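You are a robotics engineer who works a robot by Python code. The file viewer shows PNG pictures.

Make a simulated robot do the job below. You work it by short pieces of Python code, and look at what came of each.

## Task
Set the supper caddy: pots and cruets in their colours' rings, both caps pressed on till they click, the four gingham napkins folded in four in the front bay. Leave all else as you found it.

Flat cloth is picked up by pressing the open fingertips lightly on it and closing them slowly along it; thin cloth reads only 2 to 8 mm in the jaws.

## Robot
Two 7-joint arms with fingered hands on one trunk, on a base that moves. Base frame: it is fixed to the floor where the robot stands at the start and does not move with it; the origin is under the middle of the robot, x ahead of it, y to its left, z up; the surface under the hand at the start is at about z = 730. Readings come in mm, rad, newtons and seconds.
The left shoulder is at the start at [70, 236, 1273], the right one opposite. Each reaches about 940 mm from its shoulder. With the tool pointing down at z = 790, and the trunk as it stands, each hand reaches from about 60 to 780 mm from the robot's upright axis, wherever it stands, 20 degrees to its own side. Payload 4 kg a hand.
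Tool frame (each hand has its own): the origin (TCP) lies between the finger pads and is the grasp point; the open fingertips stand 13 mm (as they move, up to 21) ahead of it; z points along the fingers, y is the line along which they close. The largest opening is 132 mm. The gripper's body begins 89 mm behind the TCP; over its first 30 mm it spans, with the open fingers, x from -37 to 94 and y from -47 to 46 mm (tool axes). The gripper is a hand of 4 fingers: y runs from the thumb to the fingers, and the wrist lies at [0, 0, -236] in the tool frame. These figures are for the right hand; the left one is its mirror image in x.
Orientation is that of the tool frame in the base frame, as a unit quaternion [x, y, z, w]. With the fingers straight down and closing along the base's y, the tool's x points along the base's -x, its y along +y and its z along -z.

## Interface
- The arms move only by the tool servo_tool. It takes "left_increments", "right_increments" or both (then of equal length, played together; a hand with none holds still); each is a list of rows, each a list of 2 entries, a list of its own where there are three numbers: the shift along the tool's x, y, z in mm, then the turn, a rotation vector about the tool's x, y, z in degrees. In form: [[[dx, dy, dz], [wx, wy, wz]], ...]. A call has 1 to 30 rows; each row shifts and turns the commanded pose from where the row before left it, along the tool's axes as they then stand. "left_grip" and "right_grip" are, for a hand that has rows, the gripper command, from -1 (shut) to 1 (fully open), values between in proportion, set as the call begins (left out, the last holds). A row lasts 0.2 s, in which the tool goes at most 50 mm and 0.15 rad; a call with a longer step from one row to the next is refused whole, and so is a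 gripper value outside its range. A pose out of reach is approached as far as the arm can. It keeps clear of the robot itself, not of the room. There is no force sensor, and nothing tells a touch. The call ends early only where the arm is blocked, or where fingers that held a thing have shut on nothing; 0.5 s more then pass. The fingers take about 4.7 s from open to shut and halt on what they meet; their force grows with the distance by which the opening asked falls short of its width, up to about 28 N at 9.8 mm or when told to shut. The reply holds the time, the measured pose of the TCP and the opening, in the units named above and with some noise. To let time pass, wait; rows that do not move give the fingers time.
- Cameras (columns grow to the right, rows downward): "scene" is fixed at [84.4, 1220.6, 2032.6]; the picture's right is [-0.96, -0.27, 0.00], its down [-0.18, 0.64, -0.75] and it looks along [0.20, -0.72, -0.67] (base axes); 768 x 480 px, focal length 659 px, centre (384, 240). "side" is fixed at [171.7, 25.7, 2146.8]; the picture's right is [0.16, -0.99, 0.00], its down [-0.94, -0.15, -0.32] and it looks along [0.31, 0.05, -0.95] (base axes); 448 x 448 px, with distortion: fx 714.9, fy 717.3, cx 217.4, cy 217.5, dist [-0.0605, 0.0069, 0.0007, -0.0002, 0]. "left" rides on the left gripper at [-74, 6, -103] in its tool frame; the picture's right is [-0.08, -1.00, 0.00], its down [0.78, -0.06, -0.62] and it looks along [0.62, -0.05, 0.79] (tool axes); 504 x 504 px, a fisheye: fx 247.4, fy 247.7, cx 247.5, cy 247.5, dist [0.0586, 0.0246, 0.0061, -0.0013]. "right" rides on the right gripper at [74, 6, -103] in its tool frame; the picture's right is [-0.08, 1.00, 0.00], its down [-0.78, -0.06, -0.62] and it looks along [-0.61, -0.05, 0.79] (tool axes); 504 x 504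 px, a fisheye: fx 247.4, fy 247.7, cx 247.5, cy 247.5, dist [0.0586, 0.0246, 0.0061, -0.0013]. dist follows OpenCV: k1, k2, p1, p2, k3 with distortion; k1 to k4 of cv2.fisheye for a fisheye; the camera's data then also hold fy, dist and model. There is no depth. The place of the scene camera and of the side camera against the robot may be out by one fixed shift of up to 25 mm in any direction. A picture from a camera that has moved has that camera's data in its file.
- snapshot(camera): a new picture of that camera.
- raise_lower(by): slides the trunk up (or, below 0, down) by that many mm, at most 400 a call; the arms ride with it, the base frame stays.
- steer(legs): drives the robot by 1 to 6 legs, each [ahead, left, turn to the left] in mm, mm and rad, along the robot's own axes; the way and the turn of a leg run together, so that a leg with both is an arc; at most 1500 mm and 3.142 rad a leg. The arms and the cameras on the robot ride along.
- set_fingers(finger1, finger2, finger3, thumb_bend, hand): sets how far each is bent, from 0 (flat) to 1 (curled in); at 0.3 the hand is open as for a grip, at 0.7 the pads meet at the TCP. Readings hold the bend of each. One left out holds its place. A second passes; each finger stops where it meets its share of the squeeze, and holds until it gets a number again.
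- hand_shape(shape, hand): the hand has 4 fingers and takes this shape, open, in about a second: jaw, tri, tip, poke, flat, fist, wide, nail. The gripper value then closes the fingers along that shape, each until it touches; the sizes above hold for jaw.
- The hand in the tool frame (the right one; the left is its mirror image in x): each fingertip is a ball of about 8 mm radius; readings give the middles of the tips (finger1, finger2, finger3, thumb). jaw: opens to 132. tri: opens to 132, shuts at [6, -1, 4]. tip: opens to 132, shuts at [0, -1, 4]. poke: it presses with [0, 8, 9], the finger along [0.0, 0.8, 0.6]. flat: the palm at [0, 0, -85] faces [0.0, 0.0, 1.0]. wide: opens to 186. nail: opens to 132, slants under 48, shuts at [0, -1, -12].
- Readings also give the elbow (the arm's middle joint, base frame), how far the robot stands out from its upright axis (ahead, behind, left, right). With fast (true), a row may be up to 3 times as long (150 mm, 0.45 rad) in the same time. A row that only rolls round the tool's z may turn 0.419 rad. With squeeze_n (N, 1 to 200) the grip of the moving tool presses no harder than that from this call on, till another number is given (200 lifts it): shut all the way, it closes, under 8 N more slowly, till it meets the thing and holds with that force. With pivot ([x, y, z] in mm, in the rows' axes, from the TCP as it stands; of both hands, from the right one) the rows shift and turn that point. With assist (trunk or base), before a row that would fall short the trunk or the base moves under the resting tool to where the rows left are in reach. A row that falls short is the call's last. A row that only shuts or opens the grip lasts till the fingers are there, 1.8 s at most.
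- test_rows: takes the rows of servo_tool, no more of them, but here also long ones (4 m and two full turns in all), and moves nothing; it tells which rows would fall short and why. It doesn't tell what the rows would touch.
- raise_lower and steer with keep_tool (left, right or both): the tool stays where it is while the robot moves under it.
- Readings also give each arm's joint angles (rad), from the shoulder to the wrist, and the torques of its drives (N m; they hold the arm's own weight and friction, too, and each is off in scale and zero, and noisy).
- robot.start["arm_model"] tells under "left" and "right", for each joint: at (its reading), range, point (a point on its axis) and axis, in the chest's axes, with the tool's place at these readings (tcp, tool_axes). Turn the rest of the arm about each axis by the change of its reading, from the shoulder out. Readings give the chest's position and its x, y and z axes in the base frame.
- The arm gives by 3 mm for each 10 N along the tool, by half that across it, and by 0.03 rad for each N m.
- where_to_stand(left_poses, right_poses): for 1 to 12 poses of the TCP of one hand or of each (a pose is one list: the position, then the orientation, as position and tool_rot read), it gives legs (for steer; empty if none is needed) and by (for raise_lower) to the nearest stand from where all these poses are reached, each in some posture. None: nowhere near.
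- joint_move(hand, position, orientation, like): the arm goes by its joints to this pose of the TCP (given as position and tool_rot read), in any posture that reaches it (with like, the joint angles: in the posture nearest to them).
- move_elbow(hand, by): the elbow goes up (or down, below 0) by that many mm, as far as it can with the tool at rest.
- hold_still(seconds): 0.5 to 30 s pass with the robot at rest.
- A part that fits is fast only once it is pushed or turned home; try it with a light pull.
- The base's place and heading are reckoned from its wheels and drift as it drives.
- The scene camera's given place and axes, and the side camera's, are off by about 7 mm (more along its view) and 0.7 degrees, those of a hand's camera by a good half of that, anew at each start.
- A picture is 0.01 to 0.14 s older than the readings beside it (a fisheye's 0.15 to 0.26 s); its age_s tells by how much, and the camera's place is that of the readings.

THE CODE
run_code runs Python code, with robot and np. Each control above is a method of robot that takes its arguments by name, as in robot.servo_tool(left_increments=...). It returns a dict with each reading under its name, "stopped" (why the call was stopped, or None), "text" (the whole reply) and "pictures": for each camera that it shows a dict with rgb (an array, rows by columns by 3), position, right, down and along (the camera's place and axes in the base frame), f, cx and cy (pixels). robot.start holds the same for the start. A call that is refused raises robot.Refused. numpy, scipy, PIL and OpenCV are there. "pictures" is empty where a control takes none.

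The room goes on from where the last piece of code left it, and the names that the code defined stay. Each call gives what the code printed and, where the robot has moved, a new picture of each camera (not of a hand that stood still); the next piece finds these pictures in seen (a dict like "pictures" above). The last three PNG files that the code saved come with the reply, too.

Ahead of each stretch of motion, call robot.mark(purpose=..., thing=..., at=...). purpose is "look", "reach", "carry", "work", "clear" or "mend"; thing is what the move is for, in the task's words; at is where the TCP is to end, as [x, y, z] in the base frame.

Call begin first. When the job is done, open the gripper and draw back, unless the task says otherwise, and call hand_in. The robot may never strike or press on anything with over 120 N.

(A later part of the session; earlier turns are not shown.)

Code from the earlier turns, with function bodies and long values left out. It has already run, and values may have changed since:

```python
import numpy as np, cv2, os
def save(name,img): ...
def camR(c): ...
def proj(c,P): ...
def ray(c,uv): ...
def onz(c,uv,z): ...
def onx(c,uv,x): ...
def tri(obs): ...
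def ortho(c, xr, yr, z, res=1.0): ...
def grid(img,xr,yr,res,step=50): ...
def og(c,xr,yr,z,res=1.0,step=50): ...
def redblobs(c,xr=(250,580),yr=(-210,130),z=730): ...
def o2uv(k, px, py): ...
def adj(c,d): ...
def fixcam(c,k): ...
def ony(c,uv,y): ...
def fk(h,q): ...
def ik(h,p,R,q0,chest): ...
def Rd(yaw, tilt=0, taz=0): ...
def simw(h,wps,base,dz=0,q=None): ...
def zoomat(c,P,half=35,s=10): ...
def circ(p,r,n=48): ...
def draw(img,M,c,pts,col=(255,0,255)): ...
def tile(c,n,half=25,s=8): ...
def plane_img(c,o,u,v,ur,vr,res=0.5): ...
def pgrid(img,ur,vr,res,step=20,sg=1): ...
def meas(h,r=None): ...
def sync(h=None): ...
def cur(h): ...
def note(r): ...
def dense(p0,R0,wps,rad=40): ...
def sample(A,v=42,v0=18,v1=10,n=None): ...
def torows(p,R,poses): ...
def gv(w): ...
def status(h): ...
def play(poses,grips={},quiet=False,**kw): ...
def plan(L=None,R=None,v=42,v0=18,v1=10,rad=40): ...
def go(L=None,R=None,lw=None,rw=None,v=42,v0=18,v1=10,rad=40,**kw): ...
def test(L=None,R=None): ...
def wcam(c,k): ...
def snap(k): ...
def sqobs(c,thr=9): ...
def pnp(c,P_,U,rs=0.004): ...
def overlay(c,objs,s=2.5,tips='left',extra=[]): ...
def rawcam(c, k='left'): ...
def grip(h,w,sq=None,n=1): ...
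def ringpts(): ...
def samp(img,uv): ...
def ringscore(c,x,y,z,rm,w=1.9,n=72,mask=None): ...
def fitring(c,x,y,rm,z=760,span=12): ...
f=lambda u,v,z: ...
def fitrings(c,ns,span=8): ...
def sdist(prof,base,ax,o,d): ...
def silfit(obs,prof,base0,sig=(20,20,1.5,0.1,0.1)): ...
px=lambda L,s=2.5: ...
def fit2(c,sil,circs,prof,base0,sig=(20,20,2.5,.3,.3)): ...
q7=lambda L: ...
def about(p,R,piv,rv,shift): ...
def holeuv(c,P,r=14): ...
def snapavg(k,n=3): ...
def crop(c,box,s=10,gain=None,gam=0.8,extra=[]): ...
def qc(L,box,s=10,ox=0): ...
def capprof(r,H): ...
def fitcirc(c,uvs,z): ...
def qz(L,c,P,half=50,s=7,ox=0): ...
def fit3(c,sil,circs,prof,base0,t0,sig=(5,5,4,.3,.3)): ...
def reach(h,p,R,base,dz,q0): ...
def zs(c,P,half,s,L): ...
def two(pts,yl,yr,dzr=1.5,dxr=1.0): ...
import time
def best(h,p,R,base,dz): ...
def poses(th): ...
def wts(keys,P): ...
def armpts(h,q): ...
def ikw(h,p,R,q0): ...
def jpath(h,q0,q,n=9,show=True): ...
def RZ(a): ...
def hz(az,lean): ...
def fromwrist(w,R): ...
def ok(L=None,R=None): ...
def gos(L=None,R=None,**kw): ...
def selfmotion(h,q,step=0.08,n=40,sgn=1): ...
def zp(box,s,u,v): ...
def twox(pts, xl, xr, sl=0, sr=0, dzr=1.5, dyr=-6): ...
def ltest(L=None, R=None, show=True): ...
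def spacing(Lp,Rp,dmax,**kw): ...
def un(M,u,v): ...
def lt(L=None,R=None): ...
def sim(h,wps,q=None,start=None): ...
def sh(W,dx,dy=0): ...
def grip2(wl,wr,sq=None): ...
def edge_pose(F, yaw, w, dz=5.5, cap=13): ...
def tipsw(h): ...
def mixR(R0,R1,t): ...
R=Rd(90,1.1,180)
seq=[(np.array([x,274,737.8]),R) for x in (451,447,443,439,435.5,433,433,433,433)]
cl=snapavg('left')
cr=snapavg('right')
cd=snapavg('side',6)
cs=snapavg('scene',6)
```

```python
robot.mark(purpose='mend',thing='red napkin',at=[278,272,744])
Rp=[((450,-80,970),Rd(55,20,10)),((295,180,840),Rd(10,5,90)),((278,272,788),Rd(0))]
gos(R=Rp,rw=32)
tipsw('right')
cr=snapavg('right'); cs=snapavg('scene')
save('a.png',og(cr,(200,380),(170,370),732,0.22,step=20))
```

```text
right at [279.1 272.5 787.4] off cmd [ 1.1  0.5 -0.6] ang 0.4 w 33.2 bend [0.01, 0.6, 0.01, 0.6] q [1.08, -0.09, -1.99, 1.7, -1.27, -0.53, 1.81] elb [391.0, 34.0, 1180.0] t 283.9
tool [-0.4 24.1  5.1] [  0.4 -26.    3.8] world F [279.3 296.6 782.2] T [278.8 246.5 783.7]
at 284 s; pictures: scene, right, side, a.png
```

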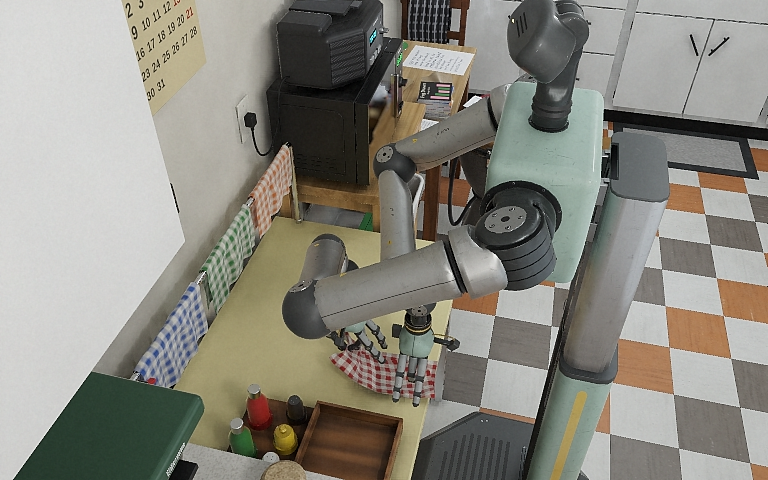

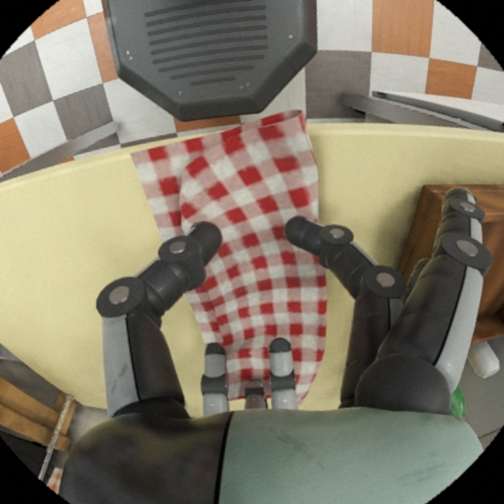

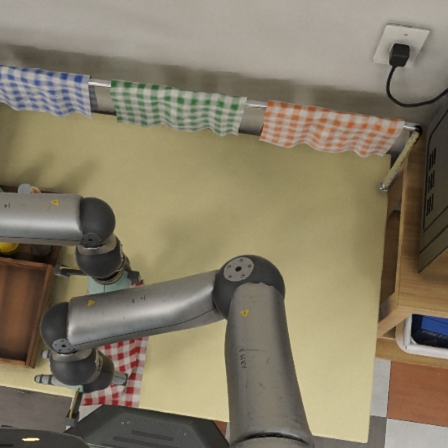

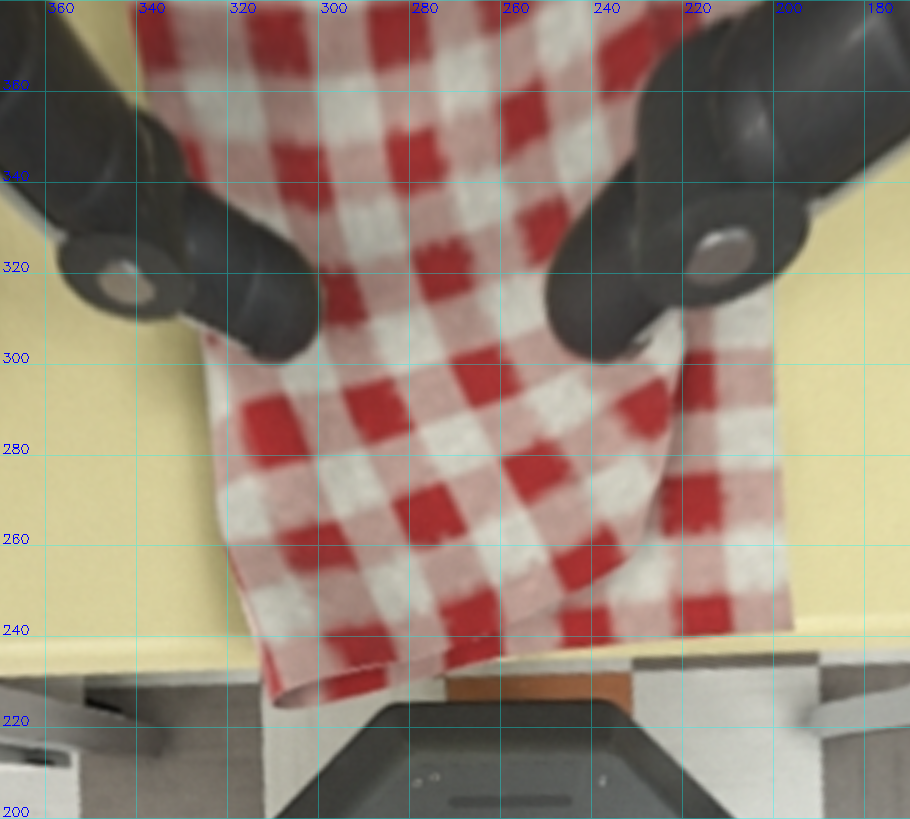

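```python
gos(R=[((280,273,752),Rd(0)),((280,273,742),Rd(0))],v=14,v0=10,v1=4)
tipsw('right')
grip('right',0,20); tipsw('right')
cr=snapavg('right'); save('a.png',crop(cr,(130,80,370,320),3.5))
```

```text
right at [280.8 273.6 743.5] off cmd [0.8 0.6 1.5] ang 0.6 w 34.0 bend [0.01, 0.61, 0.01, 0.59] q [1.01, -0.1, -2.04, 1.56, -1.16, -0.55, 1.68] elb [378.0, 36.0, 1160.0] t 285.1
tool [-0.4 24.1  5.1] [  0.4 -26.    3.8] world F [281.  297.7 738.2] T [280.5 247.6 739.9]
right grip -> 14.8 [0.13, 0.74, 0.14, 0.66] None t 286.0
tool [-0.3  2.9 -0.6] [  0.  -12.6   0.9] world F [281.3 276.6 742.4] T [281.1 261.1 741. ]
at 286 s; pictures: scene, right, side, a.png
```

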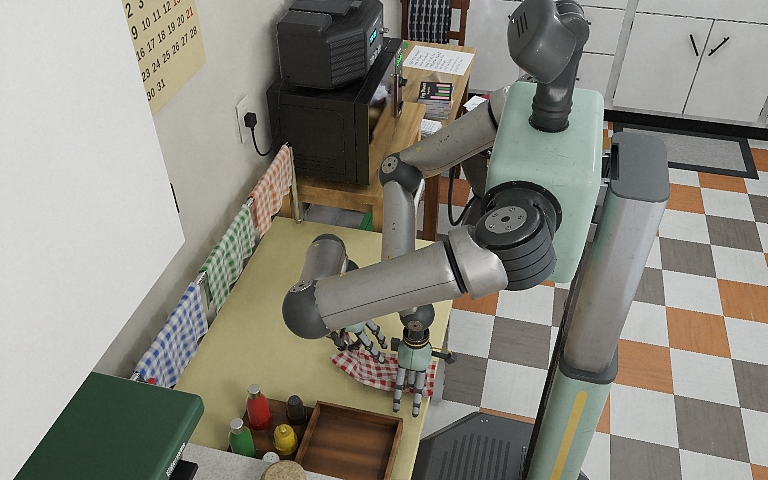

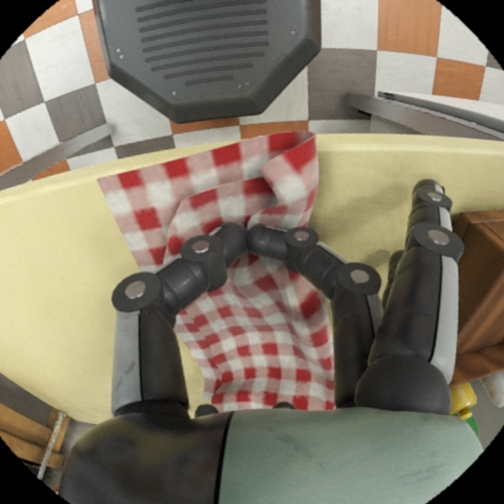

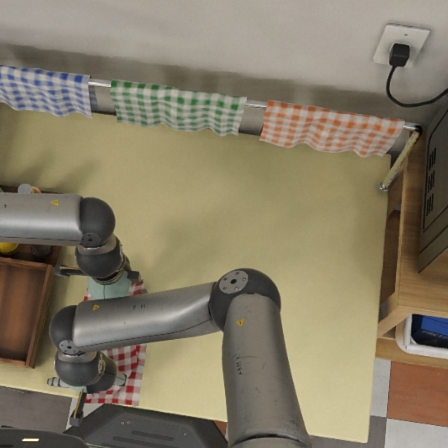

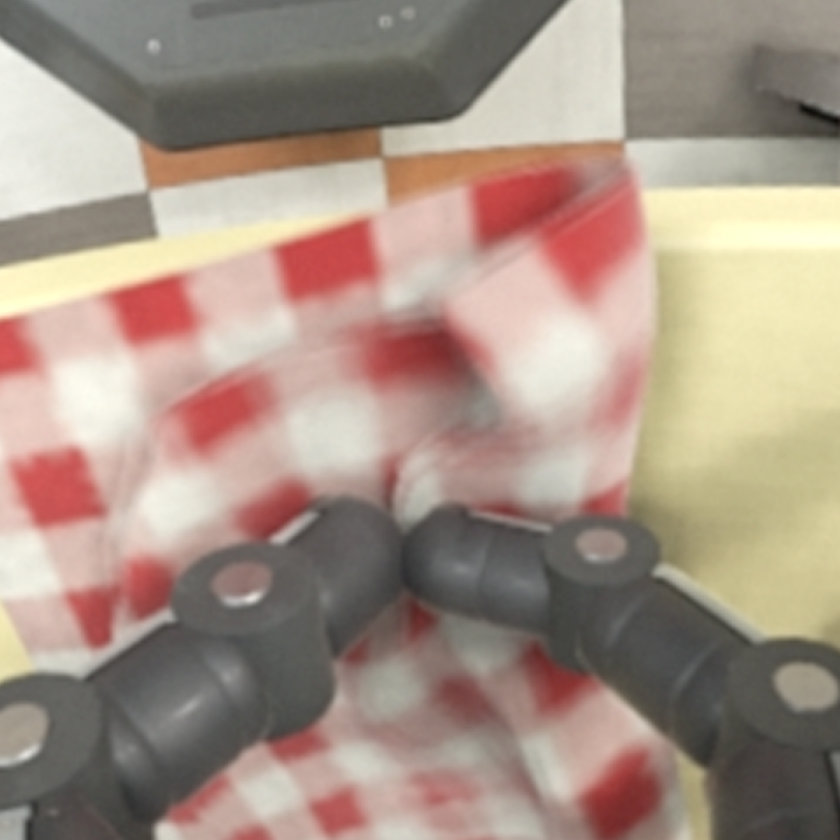

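```python
time.sleep(1.5)
cr=snapavg('right'); save('a.png',crop(cr,(130,80,370,320),3.5))
cs=snapavg('scene'); save('b.png',zoomat(cs,[330,270,750],55,8)[0])
```

```text
at 287 s; pictures: a.png, b.png
```

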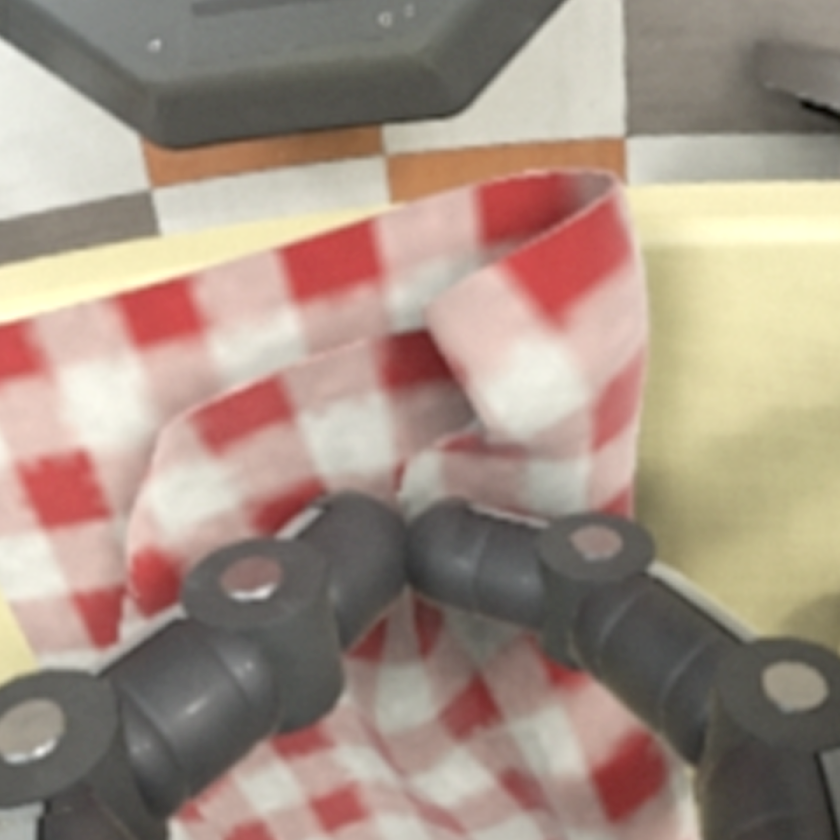

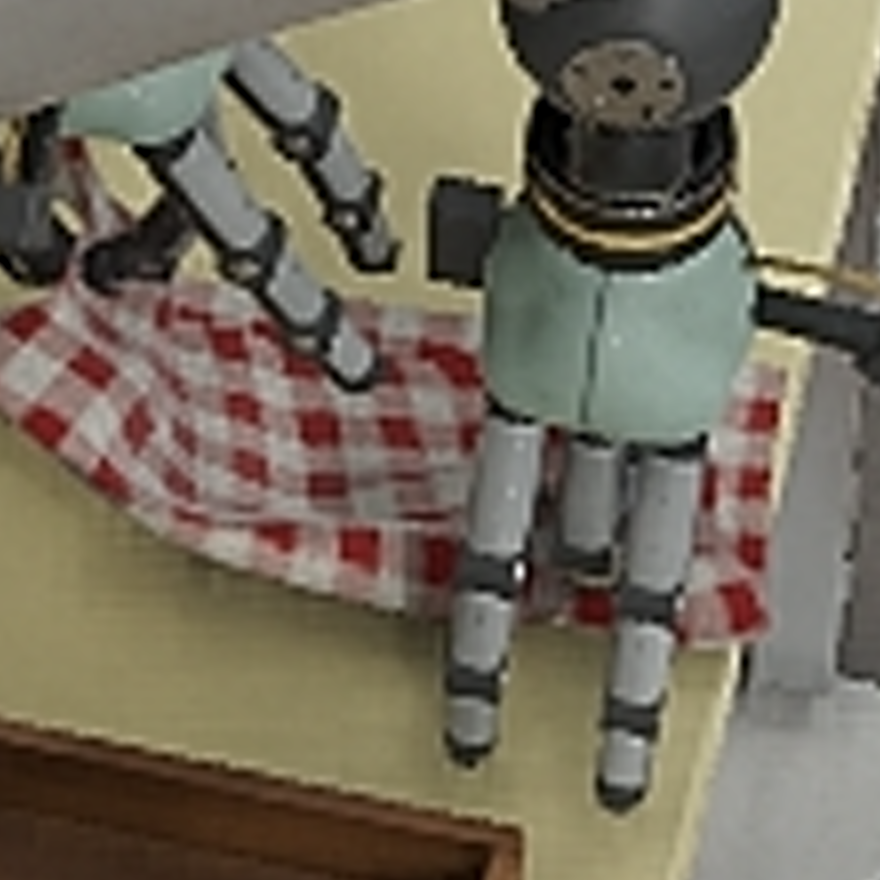

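```python
gos(R=[((280,270,768),Rd(0))],v=14,v0=8,v1=6)
tipsw('right')
cr=snapavg('right'); save('a.png',crop(cr,(130,80,370,320),3.5))
```

```text
right at [281.2 270.4 768.1] off cmd [1.2 0.4 0.1] ang 0.3 w 7.2 bend [0.18, 0.73, 0.26, 0.68] q [1.06, -0.09, -2.02, 1.65, -1.22, -0.54, 1.76] elb [387.0, 32.0, 1172.0] t 288.1
tool [ 0.1  3.5 -0.3] [ -1.1 -11.4   2. ] world F [281.1 273.9 768.4] T [282.3 259.  766.1]
at 288 s; pictures: scene, right, side, a.png
```

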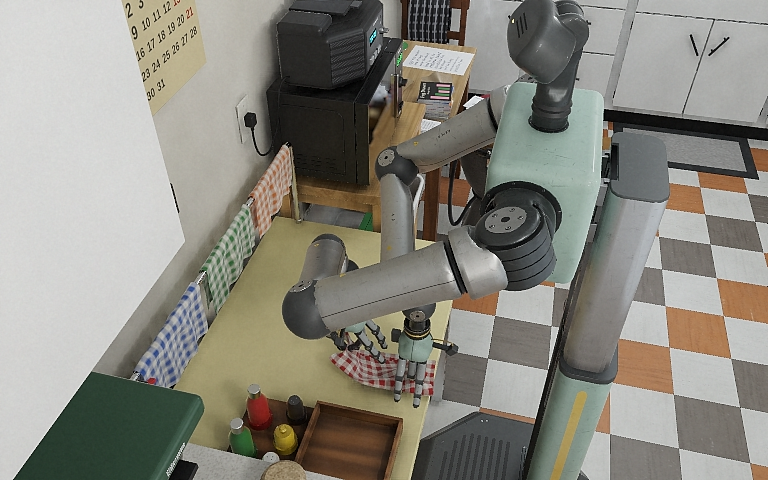

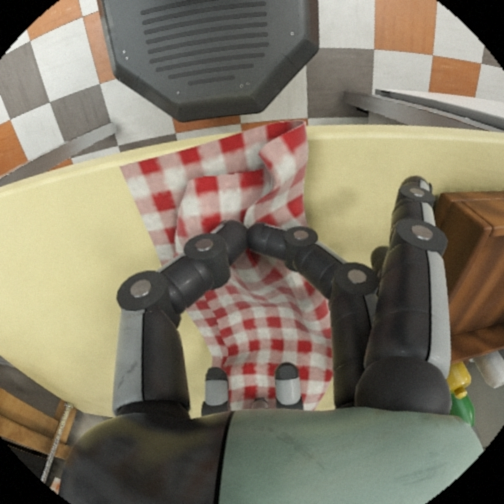

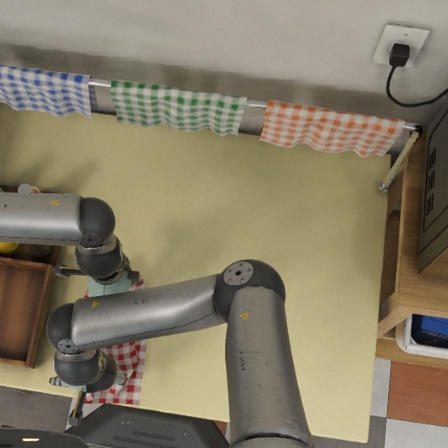

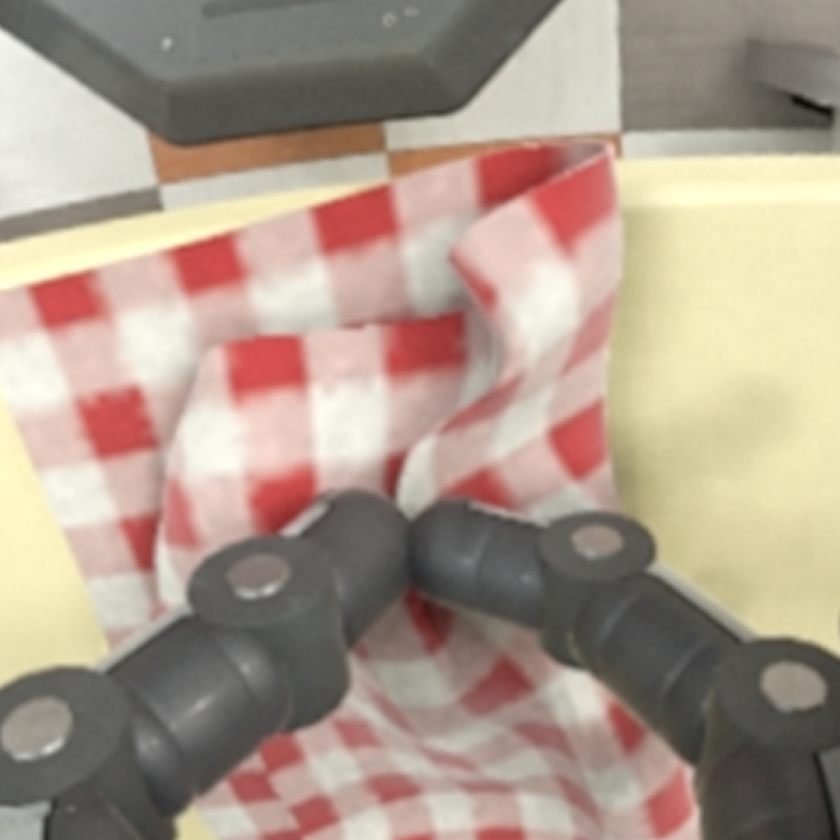

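```python
Lp=[((446,235,797),Rd(92,2,180)),((454,180,775),Rd(92,2,180)),((456,163,754),Rd(92,2,180))]
Rp=[((272,235,792),Rd(0)),((270,175,775),Rd(0)),((270,156,754),Rd(0))]
gos(L=Lp,R=Rp,v=18,v0=8,v1=6)
tipsw('right'); tipsw('left')
cr=snapavg('right'); cl=snapavg('left'); cs=snapavg('scene')
save('a.png',og(cr,(200,520),(60,360),732,0.4,step=20)); save('b.png',og(cl,(200,520),(60,360),732,0.4,step=20)); save('c.png',og(cs,(200,520),(60,360),732,0.4,step=20))
```

```text
left at [456.4 163.8 752.7] off cmd [ 0.4  0.8 -1.3] ang 0.2 w 0.0 bend [0.18, 0.73, 0.27, 0.66] q [1.1, 0.02, -1.86, 1.22, -1.14, -0.3, -0.34] elb [400.0, 419.0, 1187.0] t 291.1
right at [270.8 157.2 753.7] off cmd [ 0.8  1.2 -0.3] ang 0.3 w 6.4 bend [0.18, 0.73, 0.26, 0.68] q [1.07, 0.21, -2.11, 1.89, -1.1, -0.67, 1.67] elb [390.0, -73.0, 1173.0] t 291.1
tool [ 0.1  3.5 -0.3] [ -0.1 -10.7   3. ] world F [270.7 160.7 754. ] T [270.9 146.5 750.7]
tool [0.1 1.3 5. ] [  0.3 -16.2   4.3] world F [454.9 163.6 747.8] T [472.4 164.1 747.8]
at 291 s; pictures: scene, right, left, side, a.png, b.png, c.png
```

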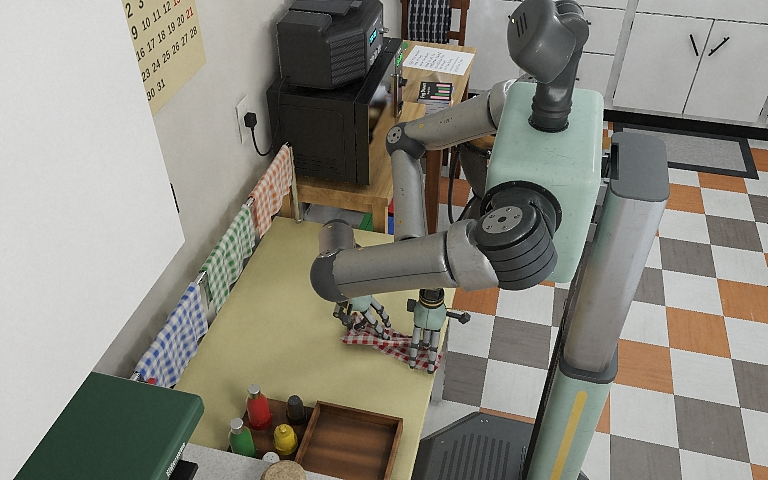

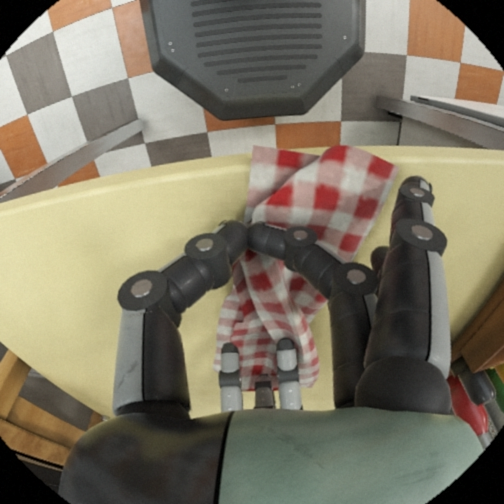

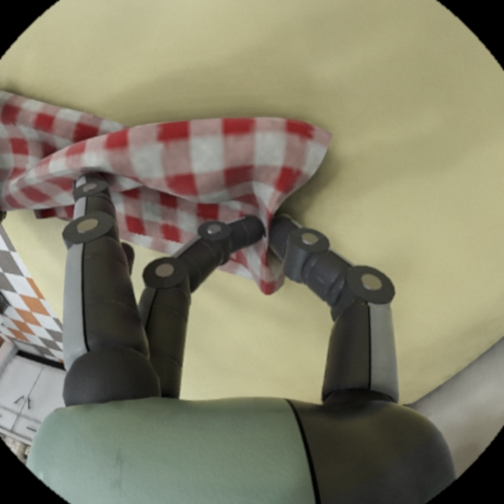

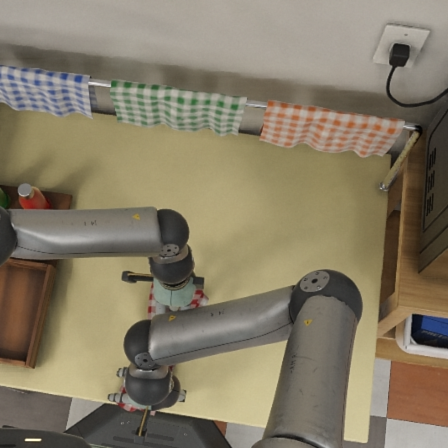

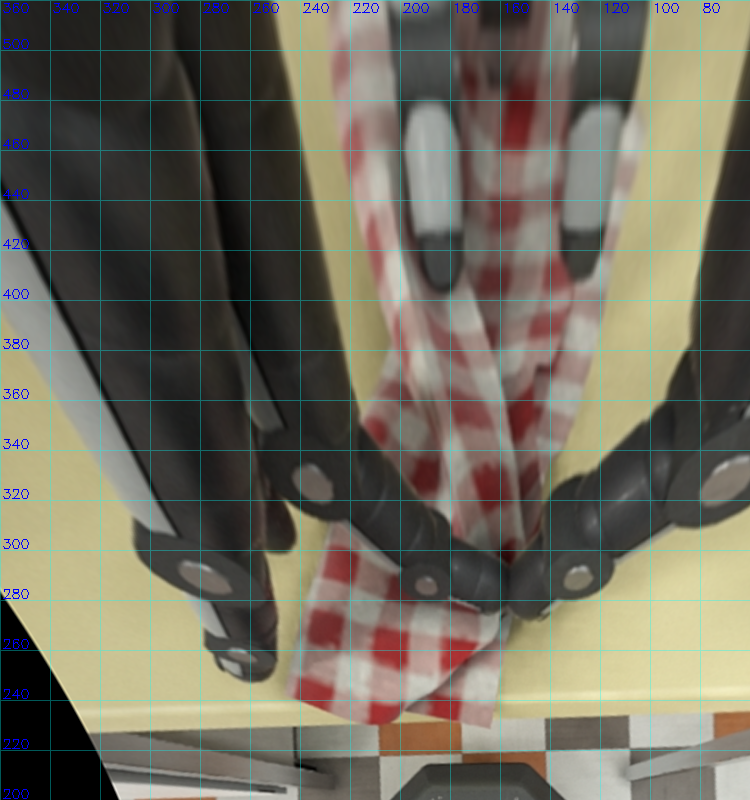

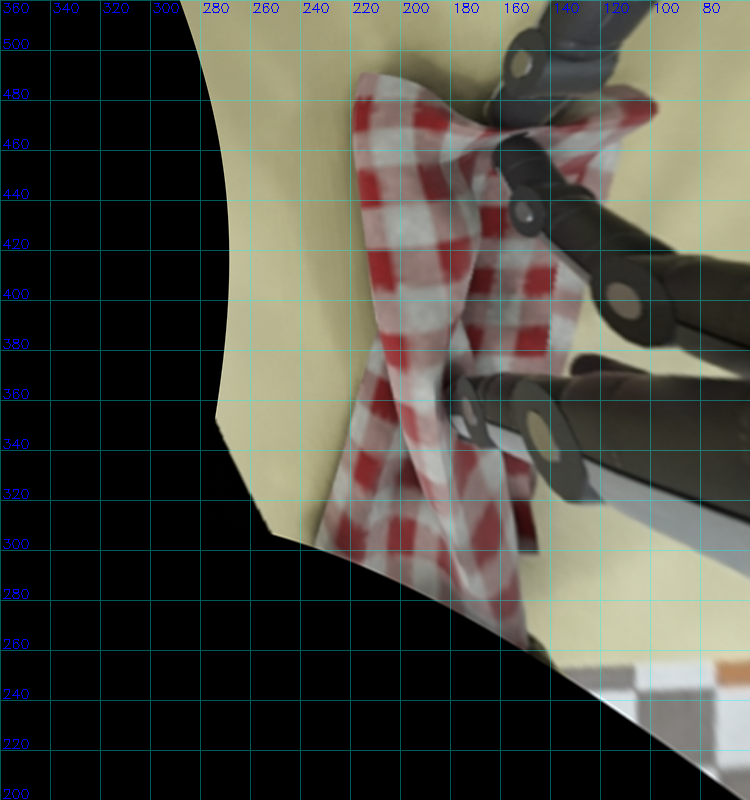

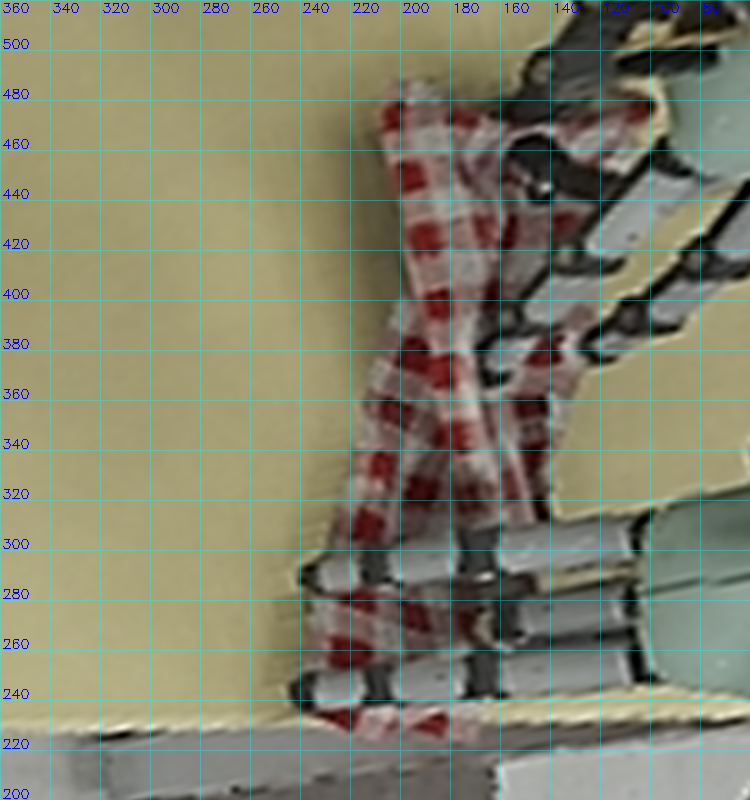

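```python
robot.mark(purpose='mend',thing='red napkin',at=[335,362,968])
def pair(mid,phi,half): u=np.array([np.cos(np.radians(phi)),np.sin(np.radians(phi)),0]); return np.array(mid,float)+half*u,np.array(mid,float)-half*u
Lp=[];Rp=[]
for mid,phi in (((385,175,830),10),((405,205,915),35),((392,250,960),65),((338,268,968),90)):
    a,b_=pair(mid,phi,92); Lp.append((a,Rd(92+phi*0.8))); Rp.append((b_,Rd(phi)))
gos(L=Lp,R=Rp,v=28,v0=8,v1=8)
time.sleep(2); tipsw('right')
cs=snap('scene'); cl=snap('left'); cr=snap('right'); cd=snap('side')
save('a.png',zoomat(cs,[340,268,870],90,5)[0])
```

```text
left at [338.3 361.  967.3] off cmd [ 0.3  1.  -0.7] ang 0.2 w 0.0 bend [0.18, 0.73, 0.27, 0.66] q [1.69, 0.63, -2.04, 2.45, -1.23, -0.24, 1.47] elb [390.0, 626.0, 1377.0] t 296.1
right at [339.1 177.  968.5] off cmd [1.1 1.  0.5] ang 0.4 w 5.6 bend [0.18, 0.73, 0.26, 0.68] q [1.72, 0.15, -1.98, 2.24, -1.18, -0.13, 0.48] elb [441.0, -50.0, 1395.0] t 296.1
tool [ 0.1  3.5 -0.3] [ -0.1 -10.7   3. ] world F [335.6 176.9 968.8] T [349.8 177.  965.5]
at 297 s; pictures: scene, right, left, side, a.png
```

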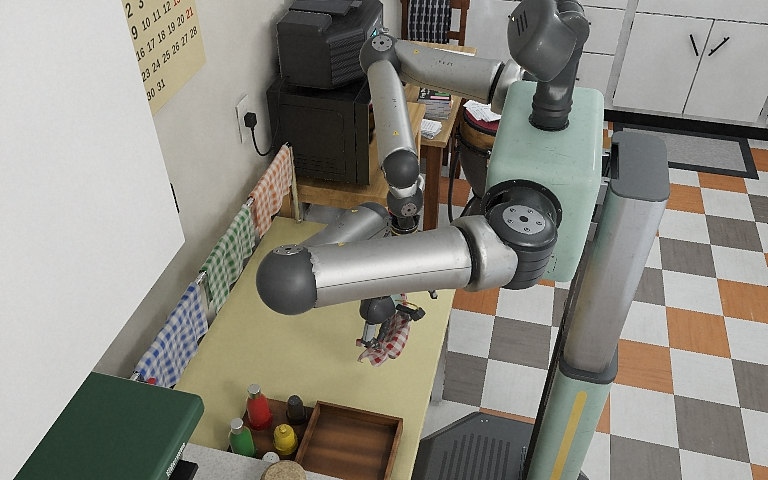

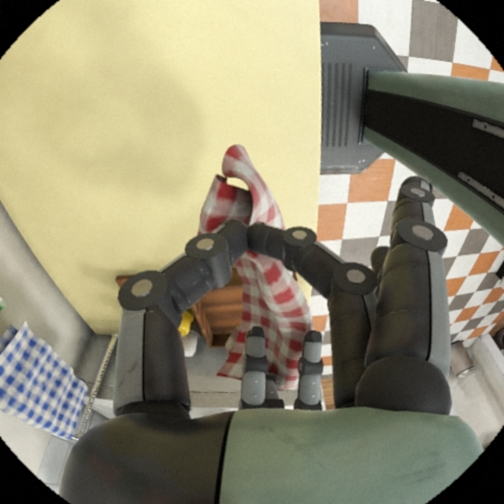

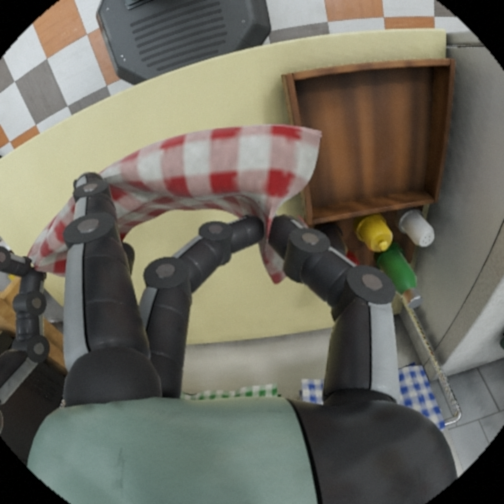

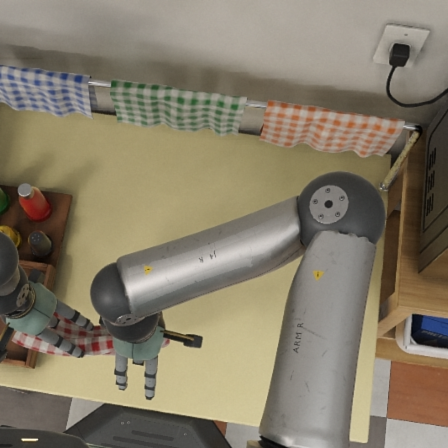

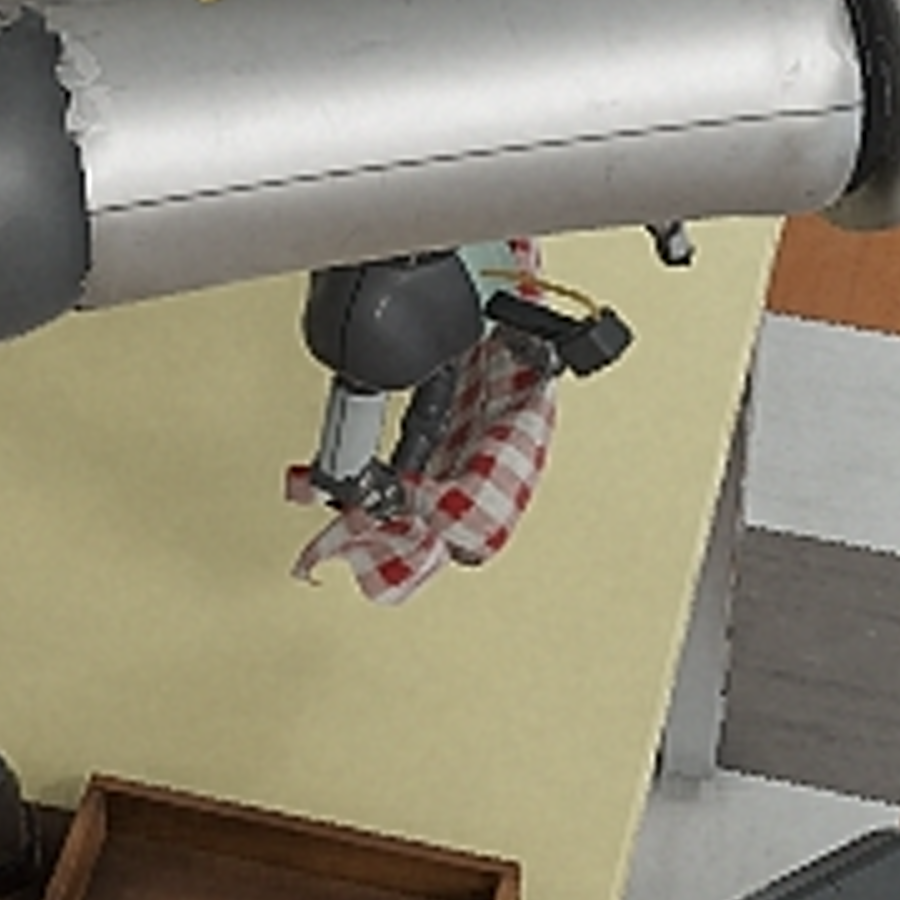

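```python
cs=snapavg('scene',5); cl=snapavg('left',5); cr=snapavg('right',5); cd=snapavg('side',5)
save('a.png',crop(cr,(170,130,350,410),3.8)); save('b.png',crop(cl,(10,110,340,310),3.2)); save('c.png',np.hstack([crop(cs,(345,290,425,375),7)[:595],crop(cd,(0,290,180,375),7)[:595,:1000]]))
```

```text
at 297 s; pictures: a.png, b.png, c.png
```

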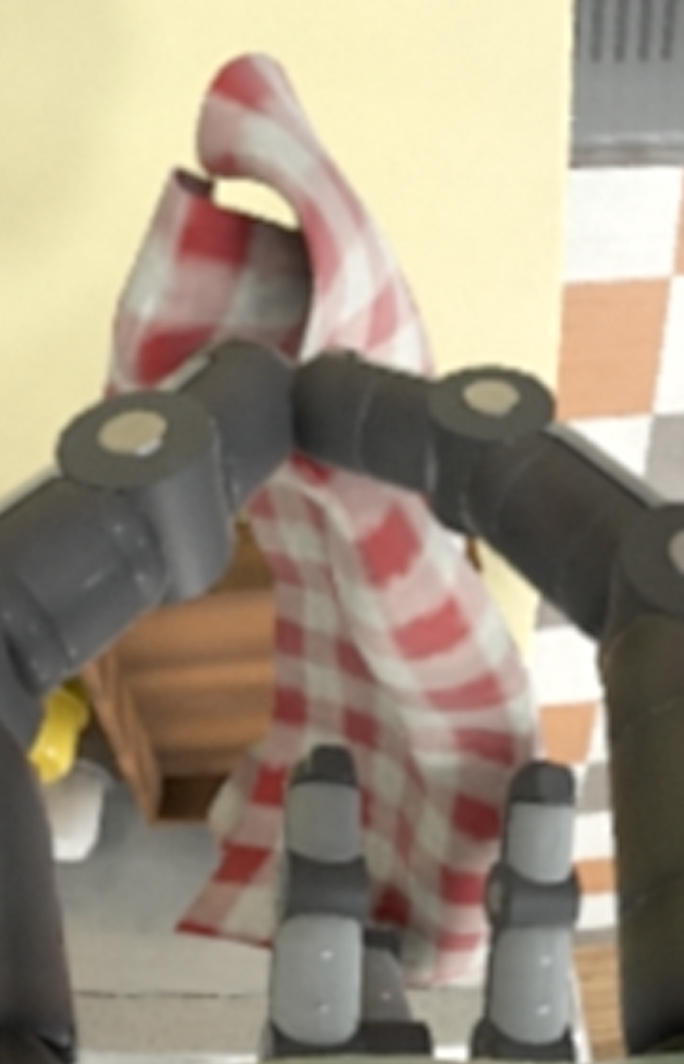

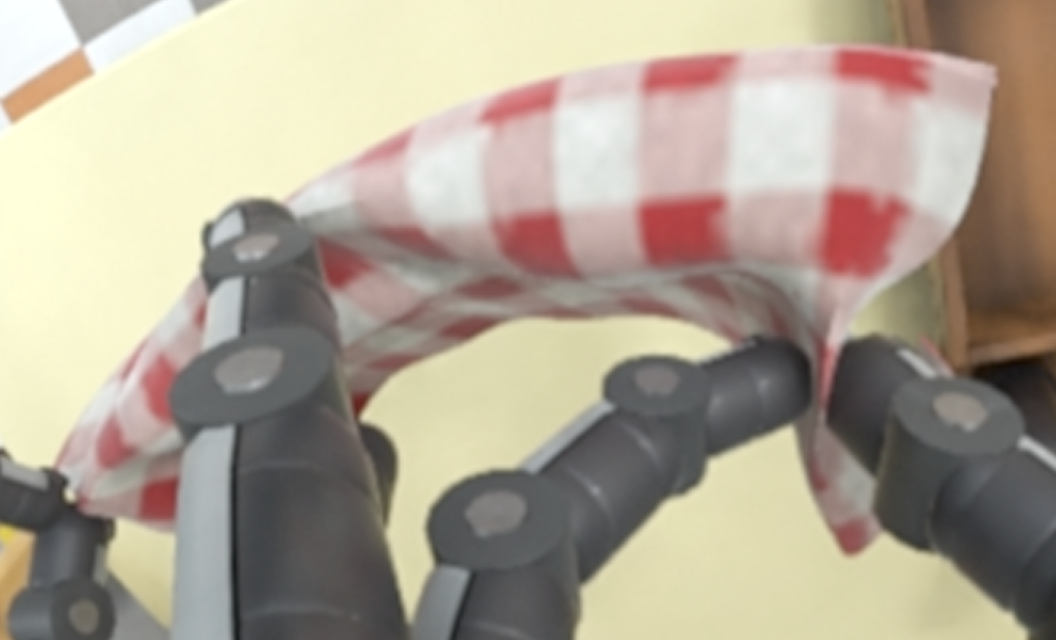

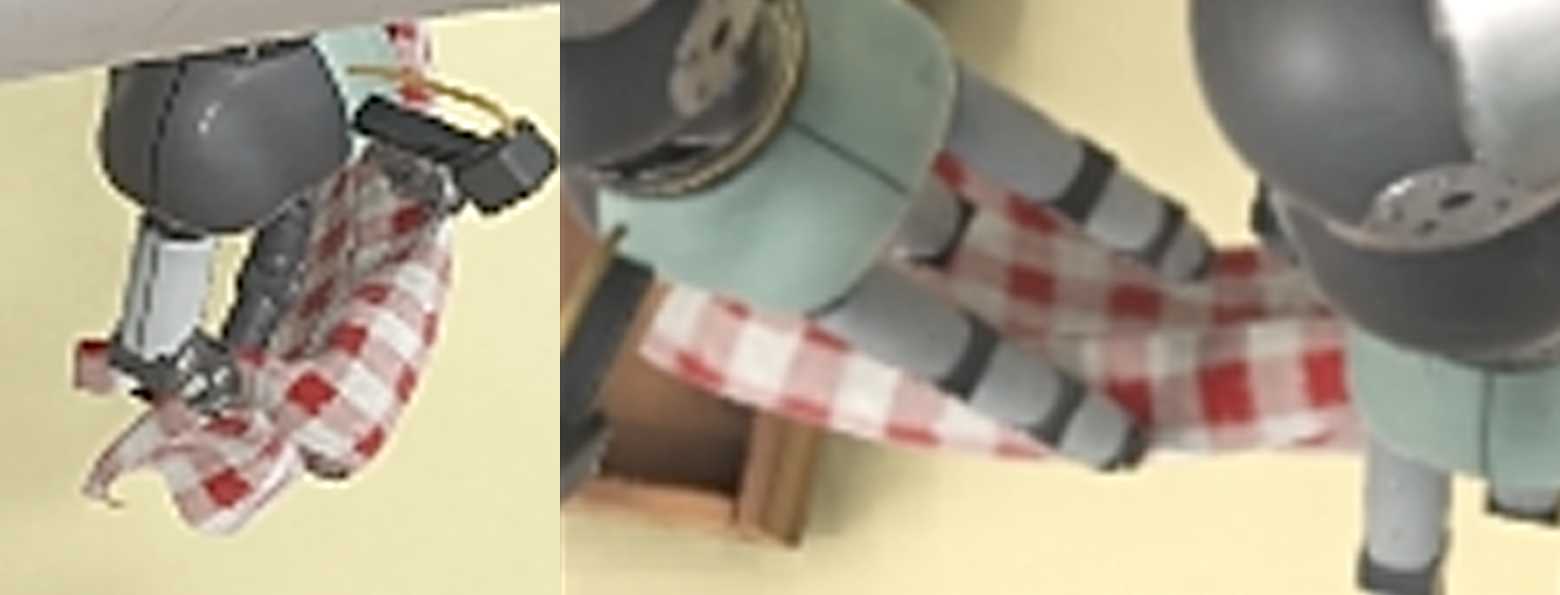

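```python
robot.mark(purpose='mend',thing='red napkin',at=[368,110,1012])
gos(L=[((368,110,1012),Rd(180))],R=[((368,-20,885),Rd(85,15,90))],v=32,v0=10,v1=8)
grip('right',30)
robot.mark(purpose='clear',thing='red napkin',at=[480,-90,900])
gos(R=[((400,-70,890),Rd(85,20,70)),((480,-90,900),Rd(80,30,60))],v=30)
time.sleep(3.5)
cs=snap('scene'); cl=snap('left'); cr=snap('right'); cd=snap('side')
save('a.png',zoomat(cs,[368,110,880],80,5.5)[0])
```

```text
left at [ 369.3  110.4 1012. ] off cmd [1.3 0.4 0. ] ang 0.1 w 0.0 bend [0.18, 0.73, 0.27, 0.66] q [1.81, -0.11, -1.86, 1.93, -1.19, 0.11, 2.02] elb [428.0, 377.0, 1427.0] t 299.9
right at [368.3 -20.5 885.2] off cmd [ 0.3 -0.5  0.2] ang 0.2 w 5.6 bend [0.18, 0.73, 0.26, 0.68] q [1.49, 1.1, -2.13, 2.22, -0.83, -0.26, -0.53] elb [273.0, -326.0, 1323.0] t 299.9
right grip -> 28.8 [0.01, 0.61, 0.0, 0.61] None t 301.7
right at [480.9 -88.8 900.6] off cmd [0.9 1.2 0.6] ang 0.3 w 28.8 bend [0.01, 0.61, 0.0, 0.61] q [1.45, 1.32, -2.06, 1.99, -0.55, -0.02, -0.86] elb [206.0, -358.0, 1326.0] t 303.7
at 304 s; pictures: scene, right, left, side, a.png
```

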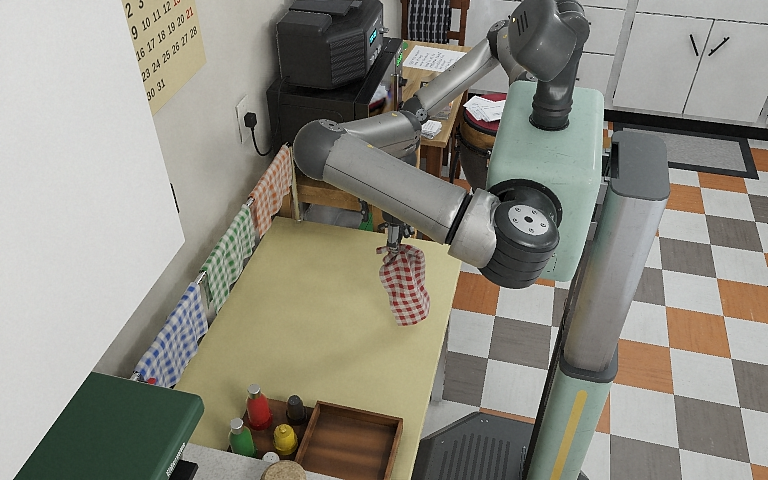

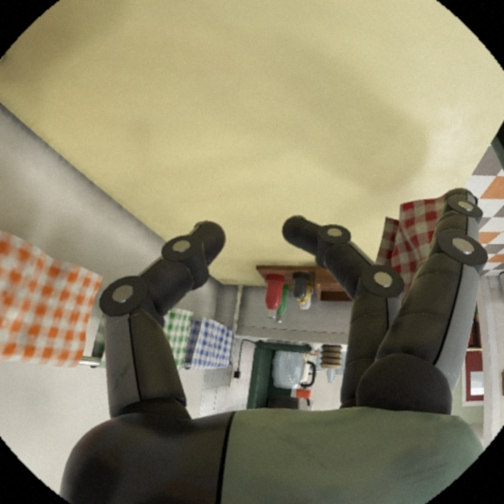

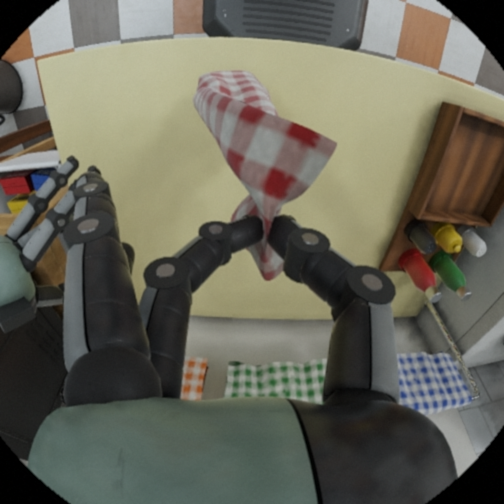

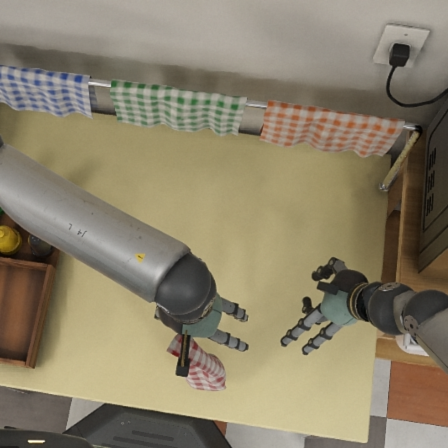

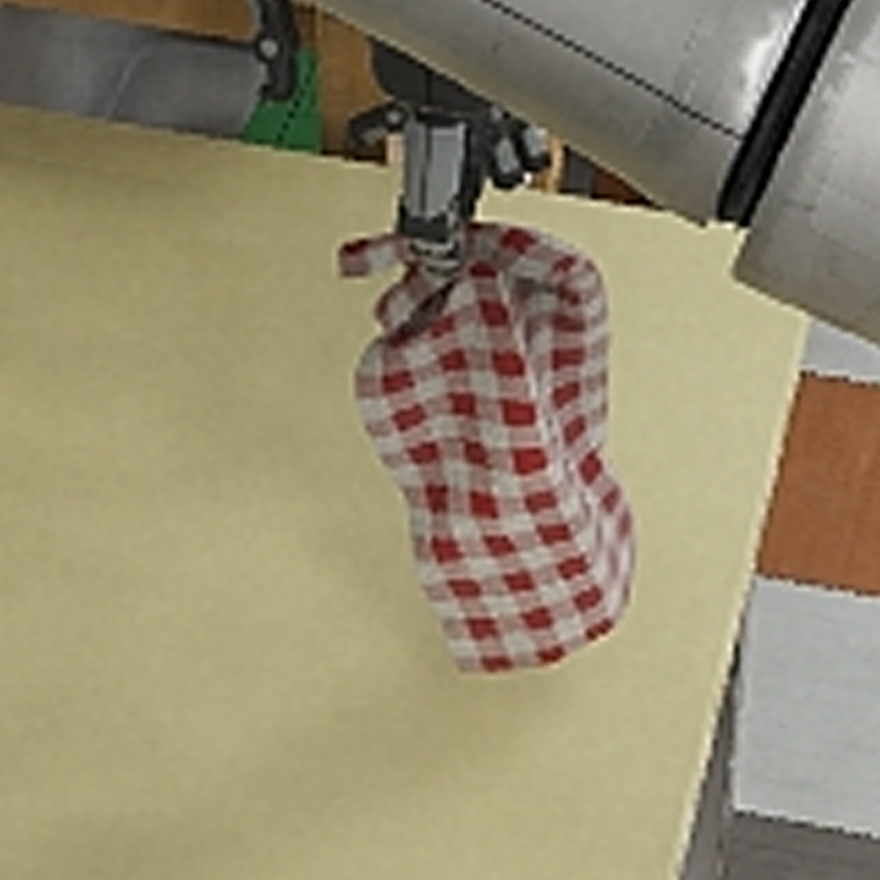

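```python
cr=snapavg('right',5); cl=snapavg('left',5); cd=snapavg('side',5); cs=snapavg('scene',5)
save('a.png',crop(cr,(360,170,480,300),7)); save('b.png',crop(cl,(170,50,350,300),4)); save('c.png',crop(cd,(150,290,260,400),8))
im,M=zoomat(cs,[368,110,880],80,5.5)
for uv in ((386,217),(400,205)): print(tri([(cs,un(M,460,668)),(cr,uv)]))
```

```text
(array([350.6, 130.6, 753.8]), [np.float64(1.3090649733059427), np.float64(1.30906497330603)])
(array([342.3, 117.3, 742.9]), [np.float64(12.546823315791444), np.float64(12.546823315791565)])
at 304 s; pictures: a.png, b.png, c.png
```

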